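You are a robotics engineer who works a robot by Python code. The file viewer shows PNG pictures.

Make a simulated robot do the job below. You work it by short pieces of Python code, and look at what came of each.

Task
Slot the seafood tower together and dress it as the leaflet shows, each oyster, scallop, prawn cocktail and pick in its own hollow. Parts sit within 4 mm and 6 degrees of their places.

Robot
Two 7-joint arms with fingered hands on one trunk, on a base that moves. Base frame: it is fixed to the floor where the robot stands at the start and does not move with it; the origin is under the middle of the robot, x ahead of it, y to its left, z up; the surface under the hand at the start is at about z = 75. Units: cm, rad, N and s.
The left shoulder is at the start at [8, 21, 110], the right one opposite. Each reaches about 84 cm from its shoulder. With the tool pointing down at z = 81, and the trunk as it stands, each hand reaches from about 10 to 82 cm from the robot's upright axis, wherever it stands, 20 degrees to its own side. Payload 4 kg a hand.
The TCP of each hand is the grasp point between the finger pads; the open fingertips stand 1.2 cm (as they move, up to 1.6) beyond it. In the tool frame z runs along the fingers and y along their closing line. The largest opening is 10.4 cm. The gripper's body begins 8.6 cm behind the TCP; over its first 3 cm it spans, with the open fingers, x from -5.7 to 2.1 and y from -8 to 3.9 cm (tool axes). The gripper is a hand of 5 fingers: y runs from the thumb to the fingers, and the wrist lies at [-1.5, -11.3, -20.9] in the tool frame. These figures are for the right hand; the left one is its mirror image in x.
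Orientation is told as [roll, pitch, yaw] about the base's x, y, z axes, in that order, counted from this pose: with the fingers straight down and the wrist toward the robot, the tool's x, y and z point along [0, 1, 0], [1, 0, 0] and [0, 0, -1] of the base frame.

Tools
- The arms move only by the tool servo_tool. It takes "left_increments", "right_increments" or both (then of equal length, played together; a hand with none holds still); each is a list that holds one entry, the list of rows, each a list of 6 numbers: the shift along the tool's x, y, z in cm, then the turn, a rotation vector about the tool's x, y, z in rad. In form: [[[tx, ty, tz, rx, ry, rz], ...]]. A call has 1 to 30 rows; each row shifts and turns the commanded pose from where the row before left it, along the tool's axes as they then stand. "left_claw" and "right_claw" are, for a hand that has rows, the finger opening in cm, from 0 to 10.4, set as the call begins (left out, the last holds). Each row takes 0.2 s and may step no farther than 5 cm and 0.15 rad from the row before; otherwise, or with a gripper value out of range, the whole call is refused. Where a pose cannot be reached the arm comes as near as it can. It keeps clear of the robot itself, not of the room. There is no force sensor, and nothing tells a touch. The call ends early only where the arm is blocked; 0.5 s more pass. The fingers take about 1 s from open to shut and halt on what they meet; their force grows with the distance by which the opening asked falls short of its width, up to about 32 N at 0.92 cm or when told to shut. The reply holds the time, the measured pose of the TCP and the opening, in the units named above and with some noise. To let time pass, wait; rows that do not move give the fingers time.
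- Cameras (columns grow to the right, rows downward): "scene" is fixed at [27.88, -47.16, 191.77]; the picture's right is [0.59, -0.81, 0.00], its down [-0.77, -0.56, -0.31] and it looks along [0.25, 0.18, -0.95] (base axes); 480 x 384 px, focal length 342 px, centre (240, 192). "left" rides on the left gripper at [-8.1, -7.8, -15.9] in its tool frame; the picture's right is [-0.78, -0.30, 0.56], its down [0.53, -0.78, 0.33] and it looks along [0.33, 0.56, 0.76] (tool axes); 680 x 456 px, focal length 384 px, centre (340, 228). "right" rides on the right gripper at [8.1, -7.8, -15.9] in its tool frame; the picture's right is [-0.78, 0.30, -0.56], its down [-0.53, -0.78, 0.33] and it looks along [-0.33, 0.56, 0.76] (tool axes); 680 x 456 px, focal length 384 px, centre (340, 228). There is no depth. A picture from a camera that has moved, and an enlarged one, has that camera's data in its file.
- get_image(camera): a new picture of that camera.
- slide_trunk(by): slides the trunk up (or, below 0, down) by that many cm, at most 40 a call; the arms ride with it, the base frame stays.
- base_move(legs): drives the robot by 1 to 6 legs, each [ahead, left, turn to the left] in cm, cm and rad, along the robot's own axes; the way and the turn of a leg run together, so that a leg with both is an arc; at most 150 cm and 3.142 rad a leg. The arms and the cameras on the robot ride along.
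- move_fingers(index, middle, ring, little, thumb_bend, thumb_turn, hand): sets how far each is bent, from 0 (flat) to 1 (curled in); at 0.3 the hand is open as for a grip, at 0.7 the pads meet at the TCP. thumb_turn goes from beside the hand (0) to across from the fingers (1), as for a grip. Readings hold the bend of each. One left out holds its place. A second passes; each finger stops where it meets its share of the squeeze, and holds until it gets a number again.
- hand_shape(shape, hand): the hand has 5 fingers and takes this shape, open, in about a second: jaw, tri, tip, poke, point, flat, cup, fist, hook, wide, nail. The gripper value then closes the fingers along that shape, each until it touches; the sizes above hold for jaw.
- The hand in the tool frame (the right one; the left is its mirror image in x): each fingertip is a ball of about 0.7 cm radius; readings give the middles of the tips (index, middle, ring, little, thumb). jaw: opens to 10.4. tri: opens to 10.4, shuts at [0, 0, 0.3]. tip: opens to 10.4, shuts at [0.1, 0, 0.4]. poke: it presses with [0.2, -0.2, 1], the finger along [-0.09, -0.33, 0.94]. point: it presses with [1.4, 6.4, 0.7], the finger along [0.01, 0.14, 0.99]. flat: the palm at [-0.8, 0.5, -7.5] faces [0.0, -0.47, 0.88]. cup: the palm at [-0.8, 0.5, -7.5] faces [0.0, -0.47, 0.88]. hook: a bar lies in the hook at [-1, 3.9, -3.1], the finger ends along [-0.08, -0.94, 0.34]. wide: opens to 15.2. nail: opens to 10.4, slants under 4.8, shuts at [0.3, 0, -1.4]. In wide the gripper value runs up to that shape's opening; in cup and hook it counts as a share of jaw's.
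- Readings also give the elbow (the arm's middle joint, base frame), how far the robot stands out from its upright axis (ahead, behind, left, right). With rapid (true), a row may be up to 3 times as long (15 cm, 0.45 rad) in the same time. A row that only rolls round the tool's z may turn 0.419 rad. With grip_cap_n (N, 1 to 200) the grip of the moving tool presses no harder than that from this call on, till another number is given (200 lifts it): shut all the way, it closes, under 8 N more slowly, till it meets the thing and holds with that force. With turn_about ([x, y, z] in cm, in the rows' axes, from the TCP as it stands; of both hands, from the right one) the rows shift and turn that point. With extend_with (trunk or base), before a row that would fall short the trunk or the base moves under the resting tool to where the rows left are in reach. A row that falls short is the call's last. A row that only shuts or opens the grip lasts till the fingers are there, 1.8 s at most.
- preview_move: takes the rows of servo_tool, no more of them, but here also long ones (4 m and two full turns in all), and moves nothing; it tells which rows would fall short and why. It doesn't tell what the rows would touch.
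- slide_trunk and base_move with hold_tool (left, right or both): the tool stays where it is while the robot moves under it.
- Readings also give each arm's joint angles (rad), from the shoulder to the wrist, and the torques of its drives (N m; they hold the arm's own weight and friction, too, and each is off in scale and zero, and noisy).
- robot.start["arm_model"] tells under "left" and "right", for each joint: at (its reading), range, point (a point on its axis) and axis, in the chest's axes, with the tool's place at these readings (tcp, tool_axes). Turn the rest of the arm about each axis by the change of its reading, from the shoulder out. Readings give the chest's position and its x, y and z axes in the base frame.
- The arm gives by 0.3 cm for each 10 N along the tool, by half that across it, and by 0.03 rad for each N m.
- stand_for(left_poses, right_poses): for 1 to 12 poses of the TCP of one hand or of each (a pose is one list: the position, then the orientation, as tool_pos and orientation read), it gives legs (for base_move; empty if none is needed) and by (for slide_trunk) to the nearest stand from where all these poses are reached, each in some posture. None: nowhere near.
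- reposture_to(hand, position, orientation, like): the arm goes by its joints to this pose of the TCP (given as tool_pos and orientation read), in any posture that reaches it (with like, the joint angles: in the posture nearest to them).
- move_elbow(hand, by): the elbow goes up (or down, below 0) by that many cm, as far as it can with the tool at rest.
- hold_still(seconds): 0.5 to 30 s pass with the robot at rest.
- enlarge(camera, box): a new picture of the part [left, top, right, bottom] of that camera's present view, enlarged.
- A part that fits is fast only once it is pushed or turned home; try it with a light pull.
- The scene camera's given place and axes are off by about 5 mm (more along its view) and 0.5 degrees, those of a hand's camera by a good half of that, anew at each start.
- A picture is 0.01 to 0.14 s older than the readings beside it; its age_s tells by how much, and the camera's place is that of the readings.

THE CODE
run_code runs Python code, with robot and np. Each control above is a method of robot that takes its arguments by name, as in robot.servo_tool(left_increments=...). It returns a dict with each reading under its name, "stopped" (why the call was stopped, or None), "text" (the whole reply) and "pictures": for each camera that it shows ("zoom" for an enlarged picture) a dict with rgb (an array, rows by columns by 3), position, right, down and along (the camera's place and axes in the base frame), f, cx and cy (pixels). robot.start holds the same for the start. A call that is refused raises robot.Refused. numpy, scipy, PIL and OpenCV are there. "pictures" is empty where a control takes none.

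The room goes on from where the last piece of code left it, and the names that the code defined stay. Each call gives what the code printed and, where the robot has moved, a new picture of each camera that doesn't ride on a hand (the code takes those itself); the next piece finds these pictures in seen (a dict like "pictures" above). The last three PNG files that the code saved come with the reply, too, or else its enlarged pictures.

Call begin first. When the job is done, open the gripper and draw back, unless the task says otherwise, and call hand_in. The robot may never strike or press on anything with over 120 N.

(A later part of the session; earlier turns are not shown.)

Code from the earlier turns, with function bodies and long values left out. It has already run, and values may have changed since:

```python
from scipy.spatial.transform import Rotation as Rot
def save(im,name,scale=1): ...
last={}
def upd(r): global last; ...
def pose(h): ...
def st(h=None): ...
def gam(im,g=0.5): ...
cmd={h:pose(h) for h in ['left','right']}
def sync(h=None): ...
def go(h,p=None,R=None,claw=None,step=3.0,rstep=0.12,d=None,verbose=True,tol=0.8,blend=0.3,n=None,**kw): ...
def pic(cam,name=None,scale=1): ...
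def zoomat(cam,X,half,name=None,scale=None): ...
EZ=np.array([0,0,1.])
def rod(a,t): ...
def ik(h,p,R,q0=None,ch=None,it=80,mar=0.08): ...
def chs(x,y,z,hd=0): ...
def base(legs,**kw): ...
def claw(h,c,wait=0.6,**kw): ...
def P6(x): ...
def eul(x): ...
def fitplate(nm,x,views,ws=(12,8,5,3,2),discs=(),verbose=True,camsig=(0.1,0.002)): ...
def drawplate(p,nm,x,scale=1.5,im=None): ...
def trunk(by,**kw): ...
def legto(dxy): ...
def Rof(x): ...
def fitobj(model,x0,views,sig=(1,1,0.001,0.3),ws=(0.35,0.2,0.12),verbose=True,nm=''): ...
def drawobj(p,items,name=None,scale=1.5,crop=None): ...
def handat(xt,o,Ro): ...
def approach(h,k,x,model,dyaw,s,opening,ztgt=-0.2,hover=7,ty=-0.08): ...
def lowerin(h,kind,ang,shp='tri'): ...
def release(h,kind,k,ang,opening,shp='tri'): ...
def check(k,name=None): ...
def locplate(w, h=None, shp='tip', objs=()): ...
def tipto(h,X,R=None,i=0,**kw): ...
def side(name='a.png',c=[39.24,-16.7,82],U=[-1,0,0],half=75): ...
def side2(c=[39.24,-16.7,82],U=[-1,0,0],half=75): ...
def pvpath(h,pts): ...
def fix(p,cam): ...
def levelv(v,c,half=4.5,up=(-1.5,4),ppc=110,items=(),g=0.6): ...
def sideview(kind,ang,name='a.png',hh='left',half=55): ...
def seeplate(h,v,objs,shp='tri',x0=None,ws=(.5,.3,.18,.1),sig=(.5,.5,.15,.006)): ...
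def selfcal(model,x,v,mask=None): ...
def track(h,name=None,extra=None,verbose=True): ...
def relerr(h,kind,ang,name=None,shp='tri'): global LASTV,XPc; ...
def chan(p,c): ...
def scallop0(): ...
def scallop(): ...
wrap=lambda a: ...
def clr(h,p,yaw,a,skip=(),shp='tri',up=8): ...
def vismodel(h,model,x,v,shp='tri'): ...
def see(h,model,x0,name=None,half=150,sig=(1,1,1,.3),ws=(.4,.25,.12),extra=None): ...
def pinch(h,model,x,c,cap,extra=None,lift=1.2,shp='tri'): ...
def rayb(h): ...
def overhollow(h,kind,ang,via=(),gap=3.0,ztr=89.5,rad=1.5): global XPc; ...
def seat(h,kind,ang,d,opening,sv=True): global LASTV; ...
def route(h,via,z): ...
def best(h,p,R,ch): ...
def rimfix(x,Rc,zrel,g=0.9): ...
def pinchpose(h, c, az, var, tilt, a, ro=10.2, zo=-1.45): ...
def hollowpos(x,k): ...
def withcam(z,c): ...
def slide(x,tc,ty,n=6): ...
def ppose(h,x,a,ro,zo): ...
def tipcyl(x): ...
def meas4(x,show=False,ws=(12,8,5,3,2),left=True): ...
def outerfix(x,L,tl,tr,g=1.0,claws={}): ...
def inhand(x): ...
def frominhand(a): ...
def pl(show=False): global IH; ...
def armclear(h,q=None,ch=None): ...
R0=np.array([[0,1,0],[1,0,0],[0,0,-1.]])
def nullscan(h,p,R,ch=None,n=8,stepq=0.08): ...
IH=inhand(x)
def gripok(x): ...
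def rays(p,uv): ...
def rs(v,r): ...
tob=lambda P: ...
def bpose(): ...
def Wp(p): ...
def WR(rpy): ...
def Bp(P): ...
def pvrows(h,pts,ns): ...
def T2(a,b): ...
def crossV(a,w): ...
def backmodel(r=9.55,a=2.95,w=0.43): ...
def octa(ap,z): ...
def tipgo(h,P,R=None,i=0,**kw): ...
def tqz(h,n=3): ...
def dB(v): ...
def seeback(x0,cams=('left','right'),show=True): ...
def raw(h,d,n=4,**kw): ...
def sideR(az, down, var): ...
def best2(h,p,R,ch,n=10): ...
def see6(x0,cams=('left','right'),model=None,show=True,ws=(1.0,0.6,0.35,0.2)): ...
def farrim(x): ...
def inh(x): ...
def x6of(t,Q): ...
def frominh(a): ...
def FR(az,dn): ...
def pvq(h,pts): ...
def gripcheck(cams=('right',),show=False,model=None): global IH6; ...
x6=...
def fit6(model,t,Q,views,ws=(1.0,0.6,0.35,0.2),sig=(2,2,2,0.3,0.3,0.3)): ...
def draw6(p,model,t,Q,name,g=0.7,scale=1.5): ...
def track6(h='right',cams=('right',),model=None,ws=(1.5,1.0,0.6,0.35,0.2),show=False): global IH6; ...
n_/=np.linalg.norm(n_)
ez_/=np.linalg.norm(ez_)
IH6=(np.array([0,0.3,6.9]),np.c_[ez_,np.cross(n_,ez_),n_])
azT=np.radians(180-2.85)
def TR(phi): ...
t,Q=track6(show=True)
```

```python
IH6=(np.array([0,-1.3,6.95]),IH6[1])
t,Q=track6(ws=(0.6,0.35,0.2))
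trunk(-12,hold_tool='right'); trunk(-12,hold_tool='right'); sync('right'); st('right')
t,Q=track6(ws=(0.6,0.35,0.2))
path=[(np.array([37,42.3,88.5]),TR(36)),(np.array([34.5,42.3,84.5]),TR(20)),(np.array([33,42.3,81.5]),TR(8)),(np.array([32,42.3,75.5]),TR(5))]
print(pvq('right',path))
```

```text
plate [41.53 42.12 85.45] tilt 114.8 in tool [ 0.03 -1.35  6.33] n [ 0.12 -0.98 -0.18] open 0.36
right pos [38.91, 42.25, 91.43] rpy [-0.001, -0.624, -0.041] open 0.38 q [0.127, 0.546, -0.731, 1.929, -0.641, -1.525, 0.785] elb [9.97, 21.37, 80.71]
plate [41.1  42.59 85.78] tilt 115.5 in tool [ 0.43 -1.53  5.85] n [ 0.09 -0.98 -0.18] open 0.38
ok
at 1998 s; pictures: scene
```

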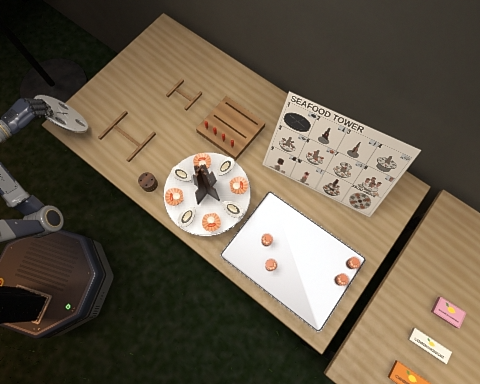

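```python
def topfit(t,Q,views,ws=(12,8,5,3,2),show=True):
    x,vv=fitplate('small',np.r_[t,Rot.from_matrix(Q).as_rotvec()],views,ws=ws)
    if show:
        for v,n in zip(vv,('a.png','b.png','c.png')): save(drawplate(v,'small',x,2 if v['cam']=='scene' else 1.5),n)
    return x
for P,ph in (([37.5,42.3,89],36),([35,42.3,85.5],20),([33.3,42.3,82.3],8)):
    go('right',P,TR(ph),step=0.8,rstep=0.04); upd(robot.hold_still(seconds=0.5)); print(last['right_opening'],last['right_fingertips'])
p,R=pose('right'); n_=np.array([0.12,-0.97,-0.21]); n_/=np.linalg.norm(n_); ez_=np.array([0,0,1.]); ez_-=n_*(n_@ez_); ez_/=np.linalg.norm(ez_)
Qt=R@np.c_[ez_,np.cross(-n_,ez_),-n_]; tt=p+R@np.array([0,-1.4,6.9])+Qt[:,2]*0.9
x=topfit(tt,Qt,[zoomat('scene',tt,50)],ws=(20,12,8,5,3,2)); pic('right','b.png',1.5); st('right')
```

```text
right at [37.6  42.27 89.06] err [ 0.1  -0.03  0.06] rerr [ 0.04  0.08 -0.14] open 0.38
0.38 [[0.51, 1.01, 0.39], [-1.11, 0.84, 0.24], [-2.78, 0.66, 0.01], [-4.23, 0.74, -1.3], [0.03, -0.93, 0.21]]
right at [35.04 42.18 85.8 ] err [ 0.04 -0.12  0.3 ] rerr [-0.07  0.16 -0.06] open 0.38
0.38 [[0.51, 1.01, 0.39], [-1.11, 0.84, 0.24], [-2.78, 0.66, 0.01], [-4.23, 0.74, -1.3], [0.07, -0.84, 0.2]]
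right at [33.49 42.5  82.23] err [ 0.19  0.2  -0.07] rerr [-0.25  0.25 -0.05] open 0.38
0.38 [[0.72, 1.02, 0.39], [-1.11, 0.84, 0.24], [-2.78, 0.66, 0.01], [-4.11, 0.81, -1.31], [0.07, -0.84, 0.2]]
small [40.25 42.08 79.96] rot [ 9.41 21.68  0.14] ['137/148'] [[0.0, -0.0, 0.0, 0.0, -0.0, -0.0]]
right pos [33.49, 42.48, 82.21] rpy [-0.031, -1.426, -0.021] open 0.38 q [0.286, -0.066, -0.864, 1.436, -2.286, -1.15, 2.054] elb [-7.45, 18.26, 77.62]
at 2006 s; pictures: scene, a.png, b.png
```

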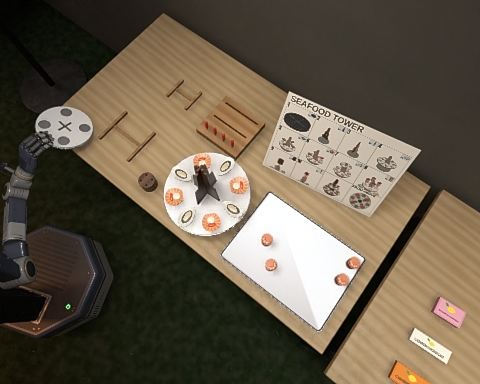

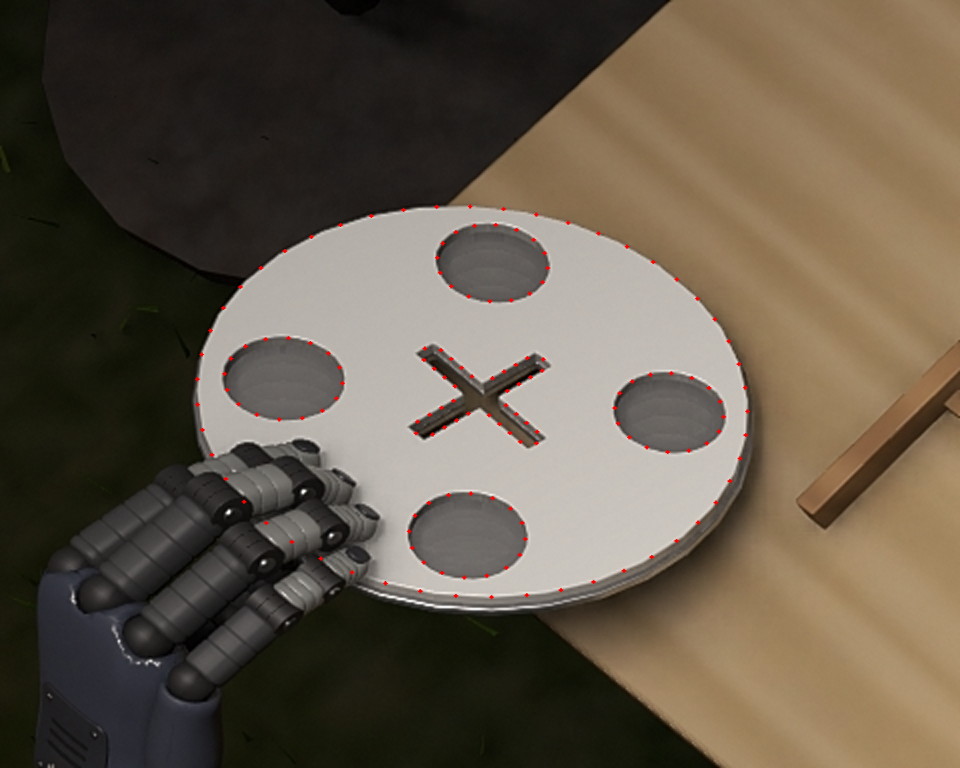

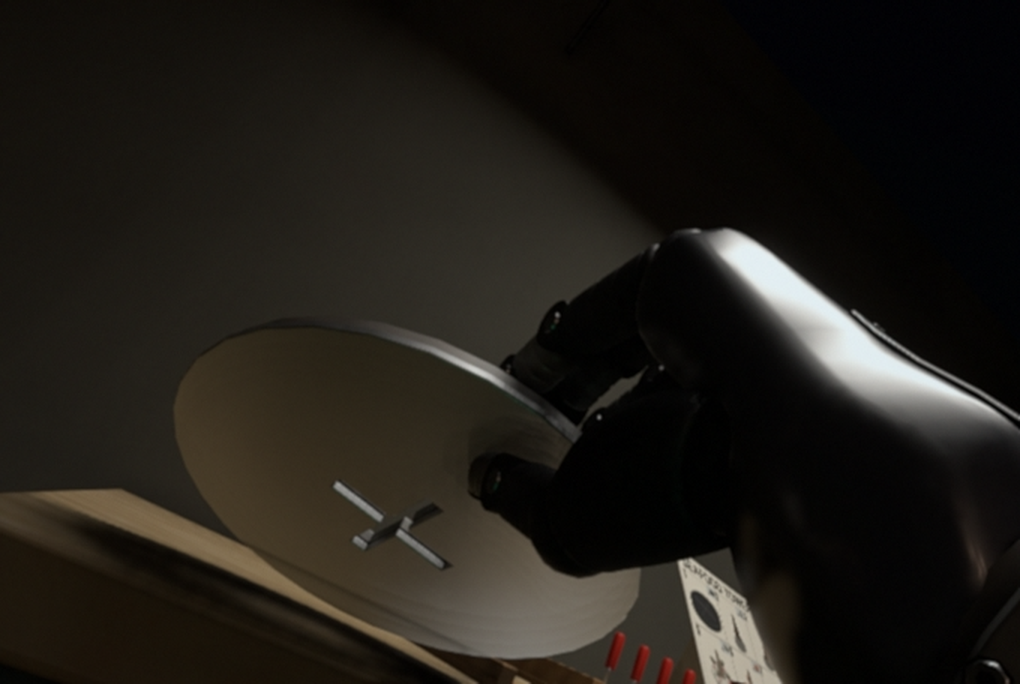

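```python
Rl=rod(np.array([1.,0,0]),np.radians(-7))@TR(6)
go('right',[31.9,42.3,81.8],Rl,n=8); upd(robot.hold_still(seconds=0.5))
def scenefit(x,ws=(20,12,8,5,3,2),show=False): 
    t,Q=P6(x); return topfit(t,Q,[zoomat('scene',t,50)],ws=ws,show=show)
x=scenefit(np.r_[x[:3]+[-1.5,0,-0.2],Rot.from_euler('xyz',[2,19,0],degrees=True).as_rotvec()])
for dz in (1.5,1.5,1.5):
    go('right',d=[-0.15,0,-dz],n=5,blend=0); upd(robot.hold_still(seconds=0.5))
    t,Q=P6(x); x=scenefit(np.r_[t-[0,0,dz*0.55],Rot.from_matrix(rod(np.array([0,1.,0]),-0.07)@Q).as_rotvec()],show=True)
pic('right','b.png',1.5); print(last['right_fingertips'])
```

```text
right at [31.81 42.46 81.99] err [-0.09  0.16  0.19] rerr [-0.07 -0.07  0.02] open 0.38
small [38.8  41.94 79.9 ] rot [ 2.41 19.87 -1.64] ['138/145'] [[-0.0, 0.0, -0.0, 0.0, 0.0, 0.0]]
right at [31.55 42.23 80.56] err [-0.2  -0.07  0.26] rerr [-0.07 -0.24 -0.09] open 0.39
small [38.59 41.79 78.76] rot [ 3.58 17.66 -1.51] ['135/147'] [[0.0, 0.0, 0.0, 0.0, -0.0, -0.0]]
right at [31.53 42.29 78.92] err [-0.07 -0.01  0.12] rerr [ 0.06  0.07 -0.23] open 0.39
small [38.61 41.68 77.98] rot [ 2.49 12.03 -1.94] ['132/146'] [[-0.0, 0.0, -0.0, 0.0, 0.0, 0.0]]
right at [31.33 42.25 77.32] err [-0.12 -0.05  0.02] rerr [ 0.12 -0.12 -0.22] open 0.38
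small [38.48 41.72 76.93] rot [ 0.92  5.66 -2.17] ['129/146'] [[0.0, -0.0, 0.0, 0.0, -0.0, -0.0]]
[[0.48, 0.85, 0.34], [-1.1, 0.81, 0.3], [-2.71, 0.48, -0.1], [-4.23, 0.84, -1.33], [0.04, -1.02, 0.33]]
at 2015 s; pictures: scene, a.png, b.png
```

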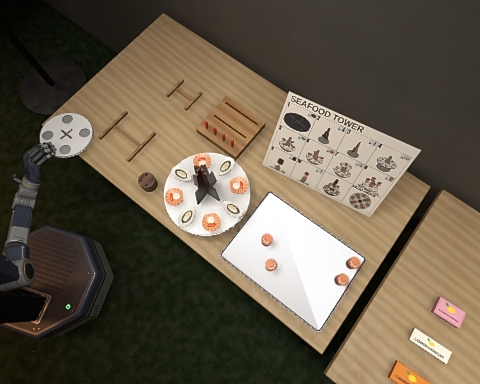

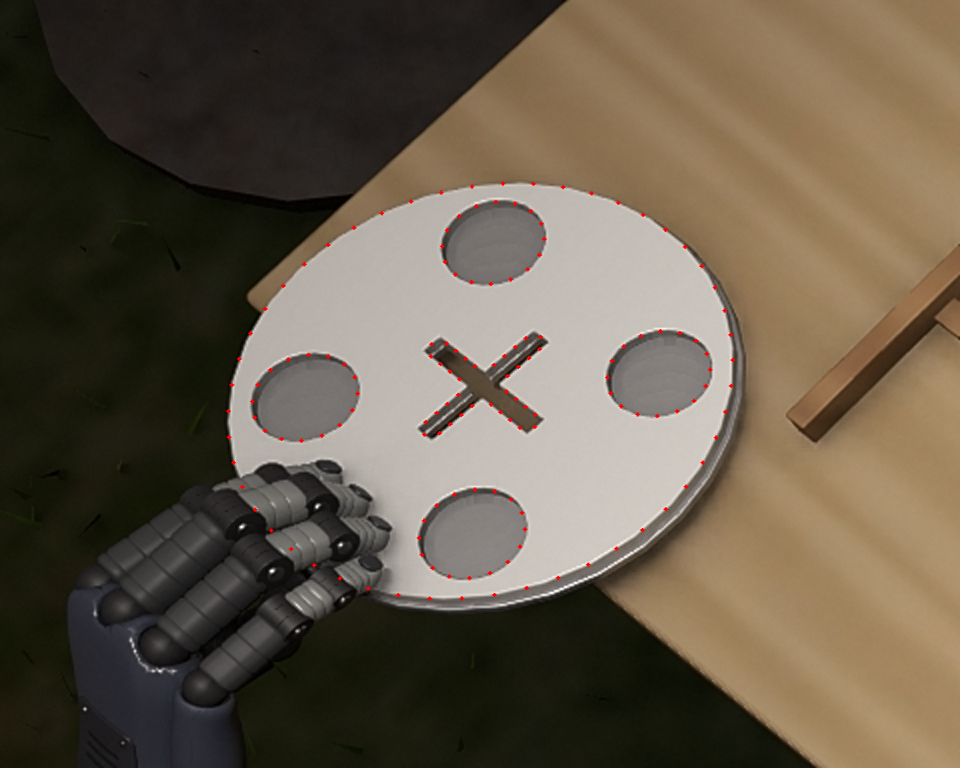

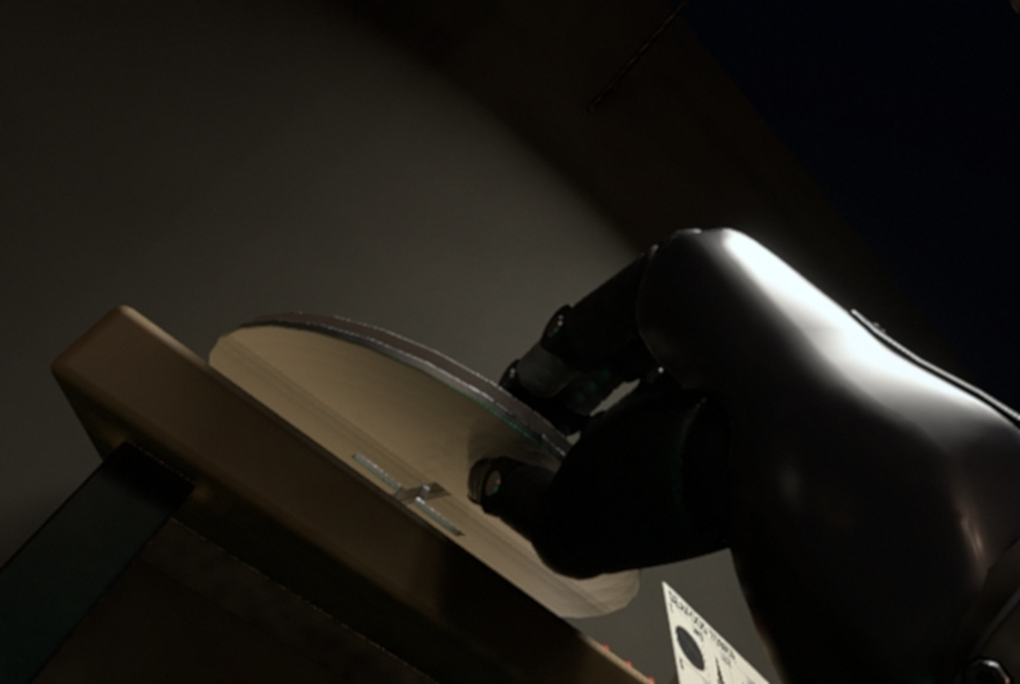

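```python
for dz in (1.0,0.7):
    go('right',d=[0.15,0,-dz],n=4,blend=0); upd(robot.hold_still(seconds=0.5))
    t,Q=P6(x); x=scenefit(np.r_[t-[0,0,dz*0.55],Rot.from_matrix(rod(np.array([0,1.,0]),-0.05)@Q).as_rotvec()],show=True)
edge=lambda y:33.69+(y-7.07)*(36.02-33.69)/(53.84-7.07)
print('inside',x[0]-edge(x[1]))
if x[0]-edge(x[1])>2.7 and abs(eul(x)[1])<1.5:
    claw('right',1.3,wait=0.8); x=scenefit(x); claw('right',4,wait=0.8); x=scenefit(x,show=True)
pic('right','b.png',1.5)
```

```text
right at [31.54 42.5  76.38] err [-0.06  0.2   0.08] rerr [ 0.12 -0.12 -0.22] open 0.39
small [38.7  41.78 76.28] rot [-0.61  2.32 -2.03] ['130/146'] [[-0.0, -0.0, 0.0, 0.0, 0.0, 0.0]]
right at [31.7  42.42 75.68] err [-0.05  0.12  0.08] rerr [ 0.24 -0.16 -0.22] open 0.39
small [38.8  41.75 75.9 ] rot [-0.19  0.19 -1.56] ['124/145'] [[-0.0, 0.0, 0.0, 0.0, 0.0, 0.0]]
inside 3.3835514961000044
right open 1.13 [0.65, 0.66, 0.65, 0.66, 0.66, 1.0] [[0.53, 1.23, 0.41], [-1.09, 1.32, 0.44], [-2.77, 1.39, 0.01], [-4.29, 1.55, -1.27], [0.03, -1.48, 0.46]]
small [38.83 41.71 75.92] rot [-0.17 -0.01 -1.59] ['128/146'] [[-0.0, 0.0, -0.0, 0.0, 0.0, 0.0]]
right open 3.9 [0.55, 0.55, 0.55, 0.55, 0.55, 1.0] [[0.66, 2.7, 0.45], [-1.15, 2.62, 0.48], [-2.76, 2.74, 0.06], [-4.3, 2.9, -1.2], [-0.01, -2.78, 0.38]]
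small [38.86 41.82 75.77] rot [-0.05 -0.01 -1.73] ['124/143'] [[-0.0, -0.0, 0.0, 0.0, 0.0, 0.0]]
at 2022 s; pictures: scene, a.png, b.png
```

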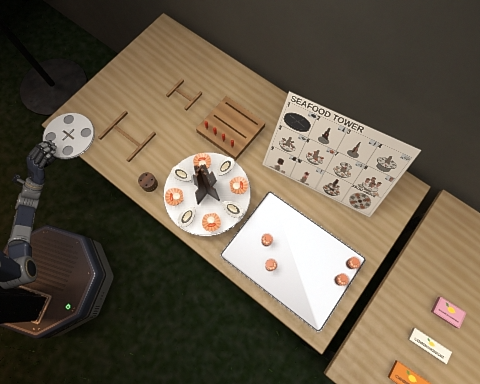

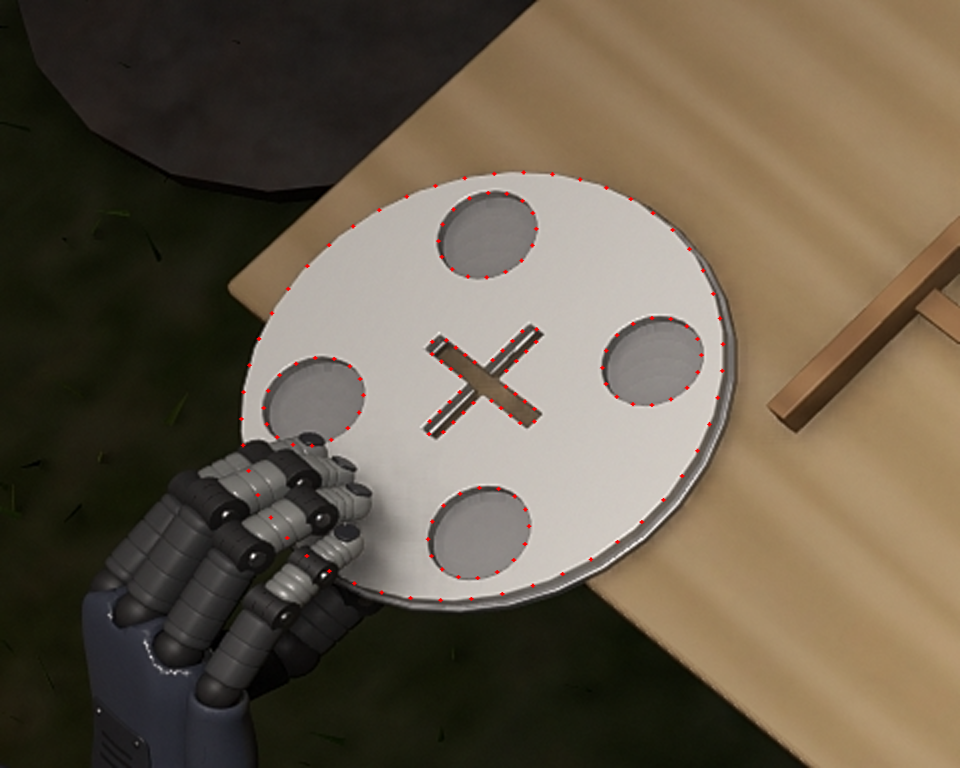

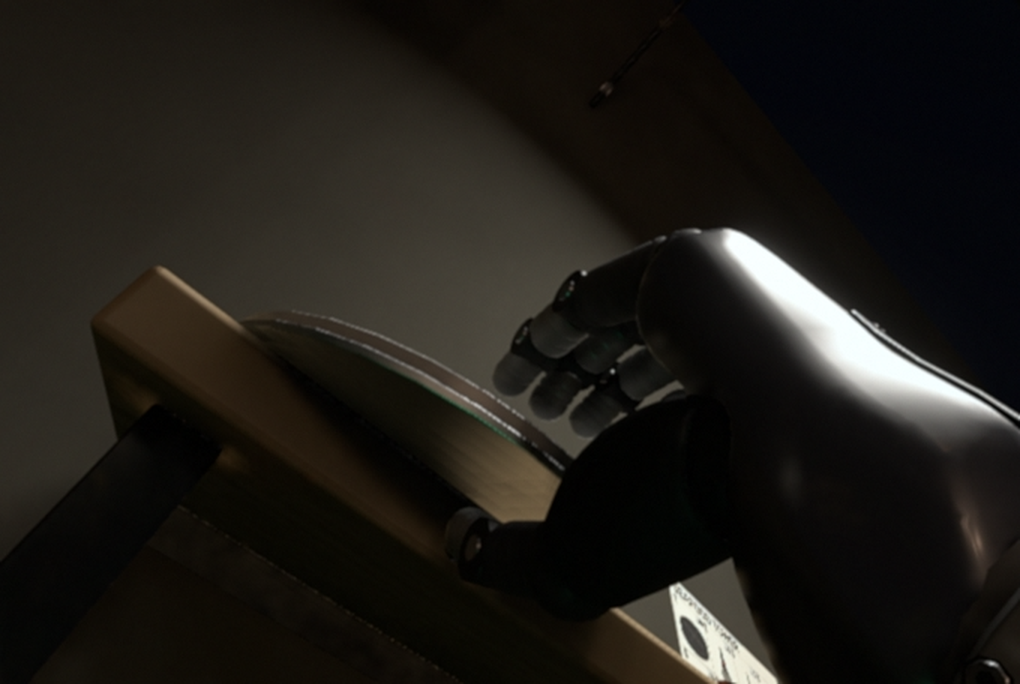

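```python
go('right',d=[-12,0,0],n=8); xs=scenefit(x); 
res=[]
for az in (0,20,40):
  for P in ((50,-20),(55,-5),(60,-20),(45,-5),(62,-5)):
    for dzc in (20,30,40):
        Rr=rod(np.array([np.cos(np.radians(az)),np.sin(np.radians(az)),0]),0.0)@sideR(np.radians(az),-0.18,'F')
        r=best2('right',np.array([*P,75.]),Rr,chs(0,0,75+dzc),n=4)
        if r is not None: res.append((round(r[2],2),az,P,dzc,r[0],r[3][3]))
res.sort(key=lambda t:t[0])
for r in res[:14]: print(r)
```

```text
right at [19.3  42.44 75.81] err [-0.45  0.14  0.21] rerr [ 0.21 -0.1  -0.17] open 3.9
small [38.85 41.81 75.79] rot [-0.07 -0.01 -1.58] ['135/150'] [[0.0, 0.0, -0.0, 0.0, 0.0, -0.0]]
(np.float64(0.55), 0, (62, -5), 40, array([ 0.27,  0.5 , -1.3 ,  1.13, -0.68, -0.82, -1.64]), array([ 20.81, -26.36,  88.46]))
(np.float64(0.55), 40, (45, -5), 40, array([ 0.75, -0.39, -0.55,  1.65,  0.96, -0.84,  1.65]), array([ -2.31, -12.77,  87.96]))
(np.float64(0.56), 40, (60, -20), 40, array([ 0.54,  0.28, -0.25,  1.13,  1.2 , -0.99,  1.67]), array([ 13.16, -24.51,  85.68]))
(np.float64(0.57), 20, (50, -20), 40, array([ 1.06, -0.3 , -0.57,  1.6 ,  0.97, -0.82,  1.72]), array([  1.98, -12.33,  86.83]))
(np.float64(0.58), 40, (50, -20), 40, array([ 0.78, -0.04, -0.28,  1.45,  1.12, -1.17,  1.6 ]), array([  5.4 , -19.07,  85.15]))
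(np.float64(0.62), 0, (62, -5), 30, array([ 0.39,  0.8 , -1.59,  1.44, -0.29, -1.11, -1.69]), array([ 27.16, -30.9 ,  84.25]))
(np.float64(0.62), 40, (45, -5), 30, array([ 1.03, -0.51, -0.78,  1.98,  0.68, -1.11,  1.87]), array([-1.33, -7.91, 79.53]))
(np.float64(0.63), 0, (45, -5), 40, array([ 0.31, -0.33, -0.84,  1.57, -1.3 , -0.58, -1.89]), array([ -3.  , -18.92,  87.11]))
(np.float64(0.63), 20, (60, -20), 30, array([-0.95,  0.52,  1.57,  1.63,  0.48, -1.09,  1.91]), array([15.04, -7.48, 79.06]))
(np.float64(0.63), 20, (62, -5), 40, array([ 0.64,  0.59, -1.62,  1.22, -0.5 , -0.42, -1.85]), array([ 20.29, -32.43,  90.23]))
(np.float64(0.64), 0, (50, -20), 40, array([ 1.2 , -0.52, -0.75,  1.64,  0.74, -0.41,  1.89]), array([ 0.88, -6.29, 89.7 ]))
(np.float64(0.64), 0, (55, -5), 40, array([ 0.56,  0.4 , -1.64,  1.35, -0.75, -0.96, -1.61]), array([ 16.89, -28.76,  87.47]))
(np.float64(0.64), 20, (45, -5), 40, array([ 0.69, -0.54, -0.66,  1.67,  0.74, -0.34,  1.93]), array([ -5.82, -11.05,  90.17]))
(np.float64(0.64), 40, (60, -20), 30, array([ 1.2 ,  0.57, -1.29,  1.44, -1.75,  0.79, -0.98]), array([ 11.91, -36.24,  79.55]))
at 2024 s; pictures: scene, 3045_zoom.png
```

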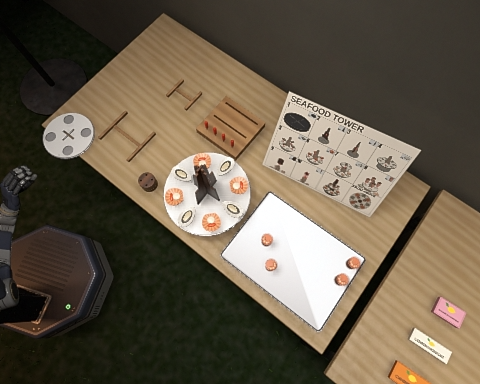

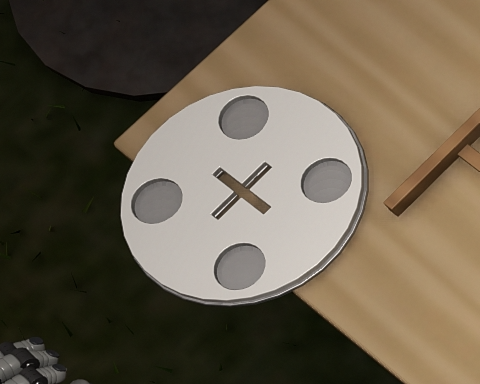

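```python
b=bpose(); base(legto([-42-b[0],46-b[1]])); base([[0,0,float(-0.03-bpose()[2])]])
trunk(110.5-last['chest position'][2]); sync(); st()
pr=Wp([50,-8,78]); Rr=sideR(bpose()[2],0.0,'F')
ql=ik('right',pr,Rr,[0.4,0.5,-1.5,1.4,-0.6,-0.95,-1.65]); print(ql[0],ql[1],Bp(ql[3][3]))
upd(robot.reposture_to(hand='right',position=[float(v) for v in pr],orientation=[float(v) for v in Rot.from_matrix(Rr@R0.T).as_euler('xyz')],like=[float(v) for v in ql[0]])); sync(); st()
print(pose('right')[1]); pic('right','a.png',1.5)
```

```text
base [-41.51, 46.64, 0.318] [-41.81, 46.22, 106.98]
base [-41.42, 46.09, -0.023] [-41.35, 46.12, 106.94]
left pos [1.03, 67.11, 84.5] rpy [0.0, 0.002, -0.528] open 0.47 q [1.396, 1.155, -1.546, 2.1, 1.115, -1.159, 0.168] elb [-29.34, 93.86, 98.18]
right pos [-4.07, 37.75, 78.96] rpy [-0.883, -1.418, 0.473] open 3.9 q [0.145, -0.34, -0.834, 1.3, -2.55, -1.473, 2.089] elb [-45.65, 25.31, 82.24]
[ 0.83  0.52 -1.84  1.84 -0.34 -1.27 -1.94] 1.0363997671844514e-15 [ 16.64 -33.45  84.6 ]
left pos [1.02, 67.07, 84.53] rpy [0.0, 0.002, -0.528] open 0.47 q [1.4, 1.15, -1.553, 2.101, 1.11, -1.155, 0.166] elb [-29.44, 93.87, 98.55]
right pos [8.23, 36.84, 77.87] rpy [0.82, 1.568, -2.346] open 3.9 q [0.817, 0.545, -1.871, 1.845, -0.339, -1.29, -1.908] elb [-24.78, 11.45, 85.02]
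[[-0.02 -0.    1.  ]
 [-1.   -0.   -0.02]
 [ 0.   -1.   -0.  ]]
at 2033 s; pictures: scene, a.png
```

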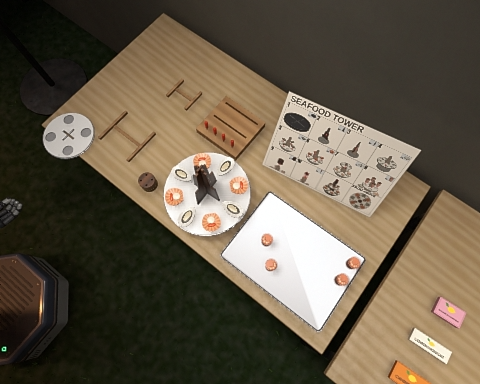

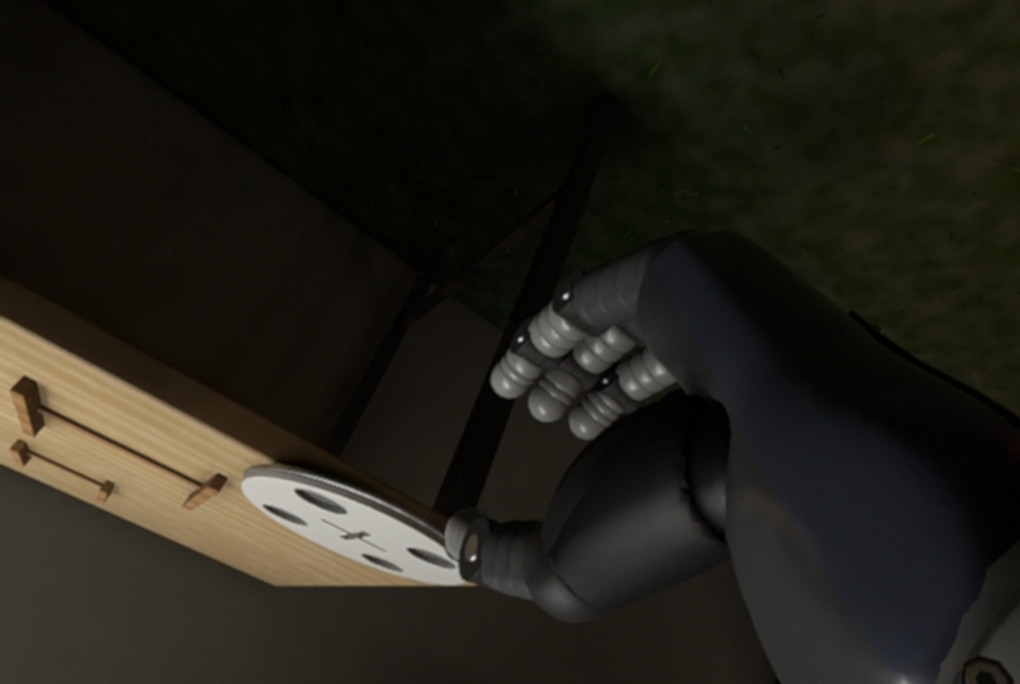

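```python
b=bpose(); base(legto([-27.5-b[0],50-b[1]]))
xs[2]=75.9; xs[3:5]=0
azg=xs[5]; ug=np.array([np.cos(azg),np.sin(azg),0]); Rg=sideR(azg,0.0,'F'); G=xs[:3]-[0,0,0.45]
print(pvq('right',[(G-ug*13,Rg),(G-ug*6.3,Rg),(G-ug*6.3+[0,0,2],sideR(azg,-0.21,'F'))]))
go('right',G-ug*13,Rg,claw=3.6); upd(robot.hold_still(seconds=0.5))
x=topfit(*P6(xs),[zoomat('scene',xs[:3],50),pic('right')])
xr=topfit(*P6(xs),[pic('right')],show=False); p,R=pose('right'); print(R.T@(x[:3]-p),R.T@(xr[:3]-p)); st('right')
```

```text
base [-27.43, 49.83, -0.025] [-26.88, 50.11, 110.53]
ok
right at [25.65 42.04 75.36] err [-0.21 -0.13 -0.09] rerr [ 0.02 -0.04  0.05] open 3.64
small [38.85 41.84 75.75] rot [ 0.06 -0.26 -1.62] ['131/150', '115/129'] [[-0.0, -0.0, -0.0, -0.0, 0.0, 0.0], [0.05, 0.06, 0.04, -0.04, 0.04, 0.0]]
small [38.78 41.77 75.72] rot [ 0.13 -0.3  -1.54] ['114/129'] [[0.0, 0.0, 0.0, -0.0, -0.0, 0.0]]
[-0.14 -0.37 13.17] [-0.07 -0.35 13.1 ]
right pos [25.68, 42.02, 75.33] rpy [-2.62, 1.567, 0.497] open 3.67 q [0.653, 0.545, -1.717, 1.662, -0.332, -1.192, -1.874] elb [-8.84, 17.57, 85.03]
at 2035 s; pictures: scene, a.png, b.png
```

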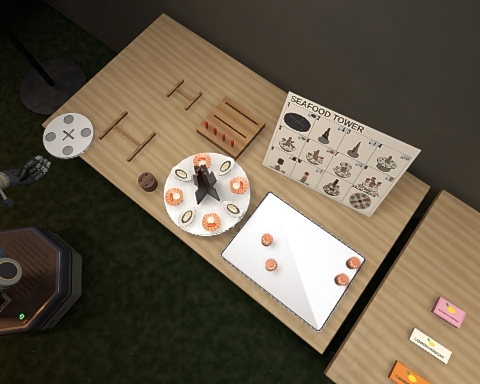

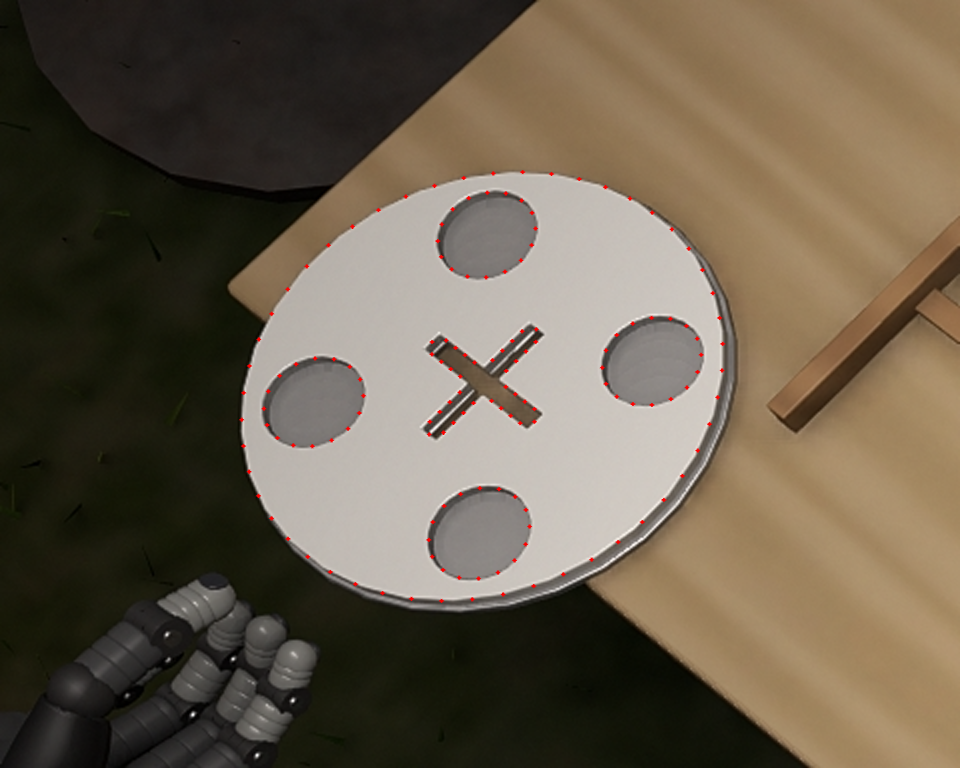

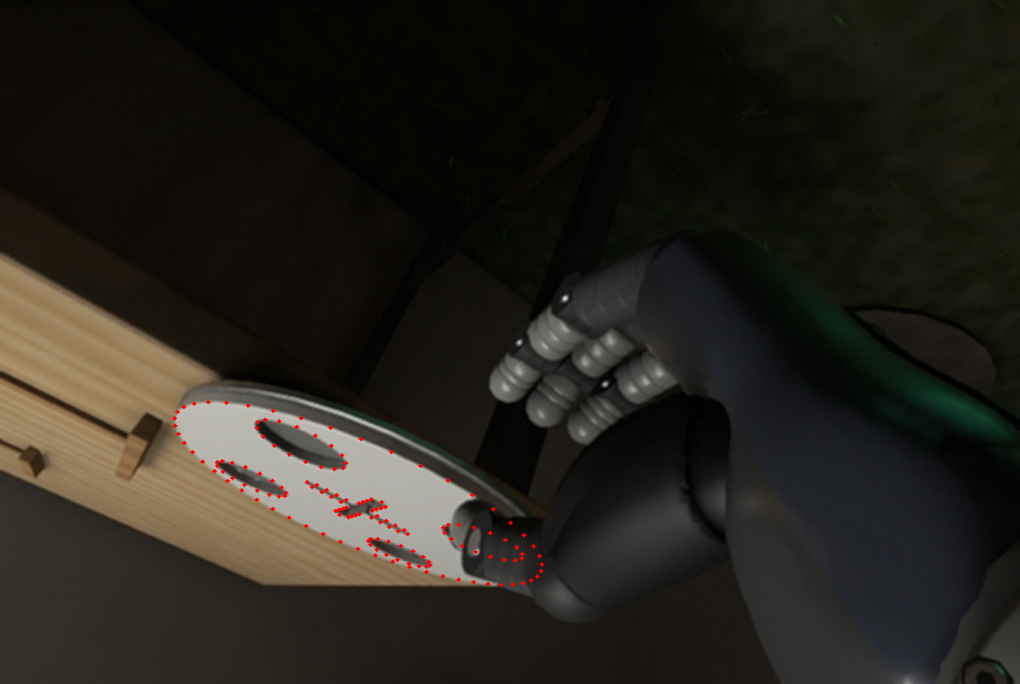

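```python
def pl1(show=False,ws=(12,8,5,3,2),cams=('scene','right')):
    global IH
    x0=frominhand(IH); V=[zoomat('scene',x0[:3],50) if c=='scene' else pic(c) for c in cams]
    x,vv=fitplate('small',x0,V,ws=ws,verbose=False); IH=inhand(x)
    print('plate',x[:3],eul(x),'in tool',IH[0],'n',IH[1][:,2],'open',last['right_opening'])
    if show:
        for v,n in zip(vv,('a.png','b.png','c.png')): save(drawplate(v,'small',x,2 if v['cam']=='scene' else 1.5),n)
    return x
go('right',xr[:3]-[0,0,0.35]-ug*6.3,Rg,n=10); upd(robot.hold_still(seconds=0.5)); IH=inhand(xr); x=pl1()
claw('right',2.0); tqz('right',2); claw('right',0,wait=1.2,grip_cap_n=200); x=pl1()
nt=np.array([0.1,-0.975,0.19]); nt/=np.linalg.norm(nt)
Rlev=Rot.align_vectors([EZ],[Rg@nt])[0].as_matrix()@Rg
P0=cmd['right'][0].copy()
for f,dz in ((0.35,0.5),(0.7,1.0),(1,1.6)):
    Rf=Rot.from_rotvec(f*Rot.from_matrix(Rlev@Rg.T).as_rotvec()).as_matrix()@Rg
    go('right',P0+[0,0,dz],Rf,n=4); upd(robot.hold_still(seconds=0.5))
    IH=inhand(x+[0,0,0.4,0,0,0]); x=pl1(True,ws=(25,16,10,6,3,2))
```

```text
right at [32.34 41.85 75.48] err [-0.14 -0.09  0.11] rerr [ 0.09 -0.2  -0.06] open 3.67
plate [38.84 41.73 75.88] [-0.07 -0.14 -1.65] in tool [-0.09 -0.4   6.5 ] n [-0. -1. -0.] open 3.67
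right open 2.13 [0.63, 0.63, 0.62, 0.62, 0.62, 1.0] [[0.57, 1.71, 0.32], [-1.05, 1.73, 0.44], [-2.82, 1.82, -0.06], [-4.33, 1.93, -1.13], [0.04, -1.89, 0.22]]
right open 0.39 [0.7, 0.7, 0.69, 0.7, 0.67, 1.0] [[0.4, 0.77, 0.34], [-1.16, 0.71, 0.35], [-2.87, 0.71, 0.03], [-4.38, 0.78, -1.25], [0.01, -1.04, 0.19]]
plate [38.85 41.75 75.87] [-0.04 -0.15 -1.65] in tool [-0.09 -0.39  6.5 ] n [ 0.01 -1.    0.  ] open 0.39
right at [32.29 41.78 75.9 ] err [-0.15 -0.13 -0.01] rerr [0.1  0.28 0.06] open 0.38
plate [38.79 41.85 76.18] [ 2.18  1.23 -1.39] in tool [-0.12  0.11  6.54] n [ 0.07 -0.99  0.08] open 0.38
right at [32.32 41.76 76.29] err [-0.12 -0.15 -0.12] rerr [ 0.14  0.51 -0.23] open 0.37
plate [38.9  41.94 76.53] [ 3.03  2.96 -0.16] in tool [-0.35  0.62  6.53] n [ 0.12 -0.98  0.18] open 0.37
right at [32.53 41.91 77.04] err [ 0.09 -0.    0.03] rerr [0.1  0.4  0.05] open 0.29
plate [38.97 42.01 77.51] [ 1.2   0.34 -0.25] in tool [-0.29  0.75  6.41] n [ 0.12 -0.97  0.19] open 0.29
at 2050 s; pictures: scene, a.png, b.png
```

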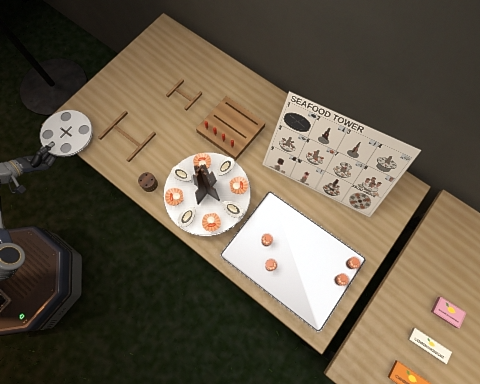

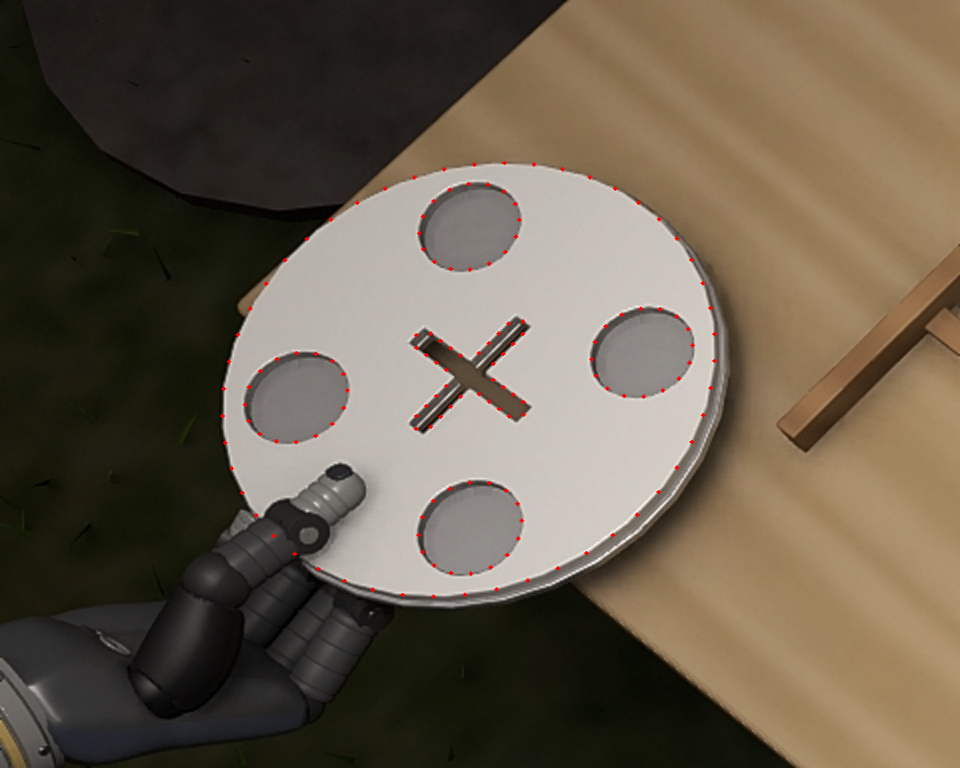

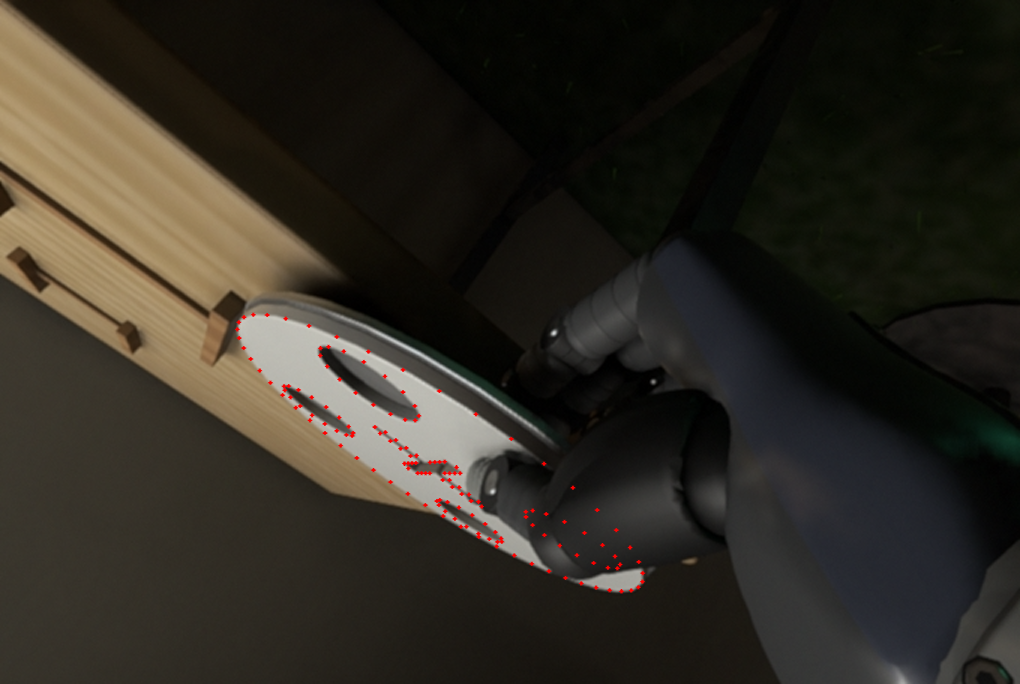

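```python
for i in range(3): upd(robot.hold_still(seconds=1.0)); x=pl1()
trunk(4); trunk(-4); x=pl1()
base([[0,-3,0],[0,3,0]]); x=pl1()
ok=np.linalg.norm(IH[0])<6.9
if ok:
    for dz in (7,7,8,7):
        trunk(dz); x=pl1(cams=('right',))
        if np.linalg.norm(IH[0])>6.9: break
print(last['chest position']); st()
```

```text
plate [38.99 41.88 77.51] [-0.81  0.04 -1.83] in tool [-0.18  0.85  6.49] n [ 0.09 -0.98  0.19] open 0.29
plate [38.96 41.93 77.53] [-0.09  0.4  -1.29] in tool [-0.22  0.81  6.47] n [ 0.1  -0.98  0.2 ] open 0.34
plate [38.96 41.92 77.53] [-0.09  0.39 -1.3 ] in tool [-0.22  0.81  6.47] n [ 0.1  -0.98  0.2 ] open 0.34
plate [38.98 41.88 77.58] [-0.49  0.54 -1.58] in tool [-0.26  0.77  6.48] n [ 0.09 -0.98  0.2 ] open 0.35
base [-27.43, 50.09, -0.028] [-27.16, 49.98, 110.66]
plate [38.91 41.89 77.5 ] [-0.53  0.32 -1.63] in tool [-0.1   0.88  6.5 ] n [ 0.09 -0.98  0.2 ] open 0.35
plate [38.9  41.75 84.31] [-0.38  0.27 -1.72] in tool [-0.06  0.87  6.45] n [ 0.09 -0.98  0.19] open 0.35
plate [38.89 41.73 91.25] [-0.49  0.25 -1.96] in tool [-0.05  0.87  6.44] n [ 0.09 -0.98  0.2 ] open 0.35
plate [38.89 41.67 99.4 ] [-0.52  0.37 -2.06] in tool [-0.05  0.88  6.43] n [ 0.09 -0.98  0.2 ] open 0.37
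plate [ 38.92  41.66 106.43] [-0.59  0.35 -2.02] in tool [-0.06  0.88  6.43] n [ 0.09 -0.98  0.2 ] open 0.37
[-27.02, 49.71, 139.8]
left pos [15.08, 70.9, 113.47] rpy [-0.001, 0.002, -0.527] open 0.47 q [1.405, 1.143, -1.562, 2.103, 1.1, -1.154, 0.164] elb [-15.68, 97.67, 127.41]
right pos [32.44, 41.81, 106.07] rpy [2.662, 1.354, -0.507] open 0.37 q [0.447, 0.632, -1.59, 1.415, -0.497, -1.093, -1.759] elb [-5.13, 18.94, 115.54]
at 2062 s; pictures: scene, 3102_zoom.png, 3107_zoom.png, 3111_zoom.png
```

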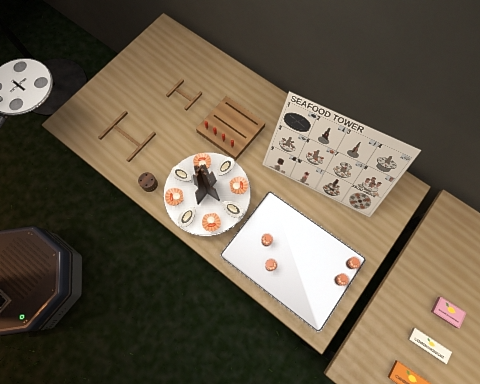

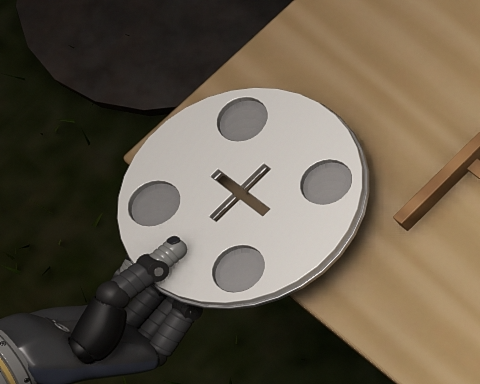

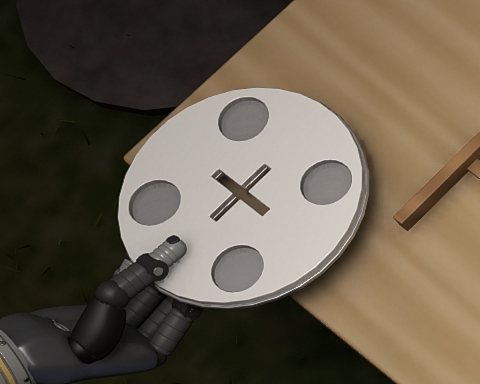

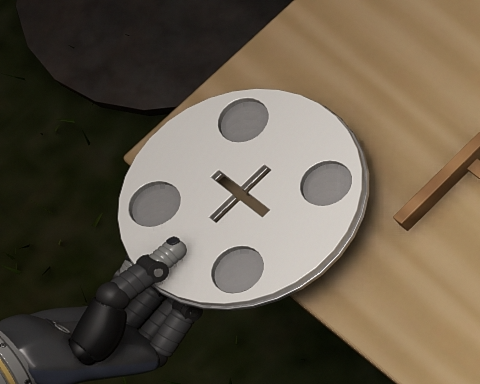

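```python
base([[0,0,0.046]]); x=pl1(cams=('right',))
base(legto([47.0-x[0],-8])); x=pl1(cams=('right',))
for i in range(3):
    base(legto([47.0-x[0],(-16.45-x[1])/(3-i)])); x=pl1(cams=('right',))
    if np.linalg.norm(IH[0])>6.9: break
x=pl1(True); st()
```

```text
base [-27.6, 49.77, 0.023] [-27.01, 49.88, 139.78]
plate [ 39.22  45.11 106.3 ] [3.09 0.81 2.97] in tool [-0.35  0.96  6.42] n [ 0.15 -0.97  0.21] open 0.32
base [-19.7, 41.47, 0.027] [-19.08, 41.41, 139.74]
plate [ 47.11  36.92 106.25] [-0.98  0.66  2.96] in tool [-0.39  0.91  6.43] n [ 0.08 -0.98  0.2 ] open 0.31
base [-19.93, 24.38, 0.02] [-19.45, 24.05, 139.62]
plate [ 46.81  19.3  106.3 ] [-1.1   0.94  3.62] in tool [-0.5   0.96  6.42] n [ 0.08 -0.98  0.21] open 0.31
base [-19.7, 6.36, 0.017] [-19.29, 6.18, 139.65]
plate [ 47.1    1.41 106.27] [-1.13  1.04  3.34] in tool [-0.48  0.96  6.42] n [ 0.08 -0.98  0.21] open 0.32
base [-19.73, -12.35, 0.016] [-19.29, -11.51, 139.64]
plate [ 46.94 -16.42 106.23] [-1.62  0.98  3.93] in tool [-0.49  0.95  6.41] n [ 0.07 -0.98  0.21] open 0.32
plate [ 47.06 -16.4  106.26] [-1.53  1.01  4.29] in tool [-0.51  0.93  6.54] n [ 0.08 -0.98  0.21] open 0.32
left pos [21.84, 11.32, 113.4] rpy [-0.005, 0.001, -0.484] open 0.47 q [1.403, 1.145, -1.559, 2.103, 1.103, -1.154, 0.164] elb [-9.94, 36.24, 127.23]
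right pos [40.47, -17.0, 105.97] rpy [2.645, 1.351, -0.477] open 0.32 q [0.447, 0.634, -1.588, 1.417, -0.496, -1.093, -1.761] elb [4.16, -42.37, 115.49]
at 2071 s; pictures: scene, a.png, b.png
```

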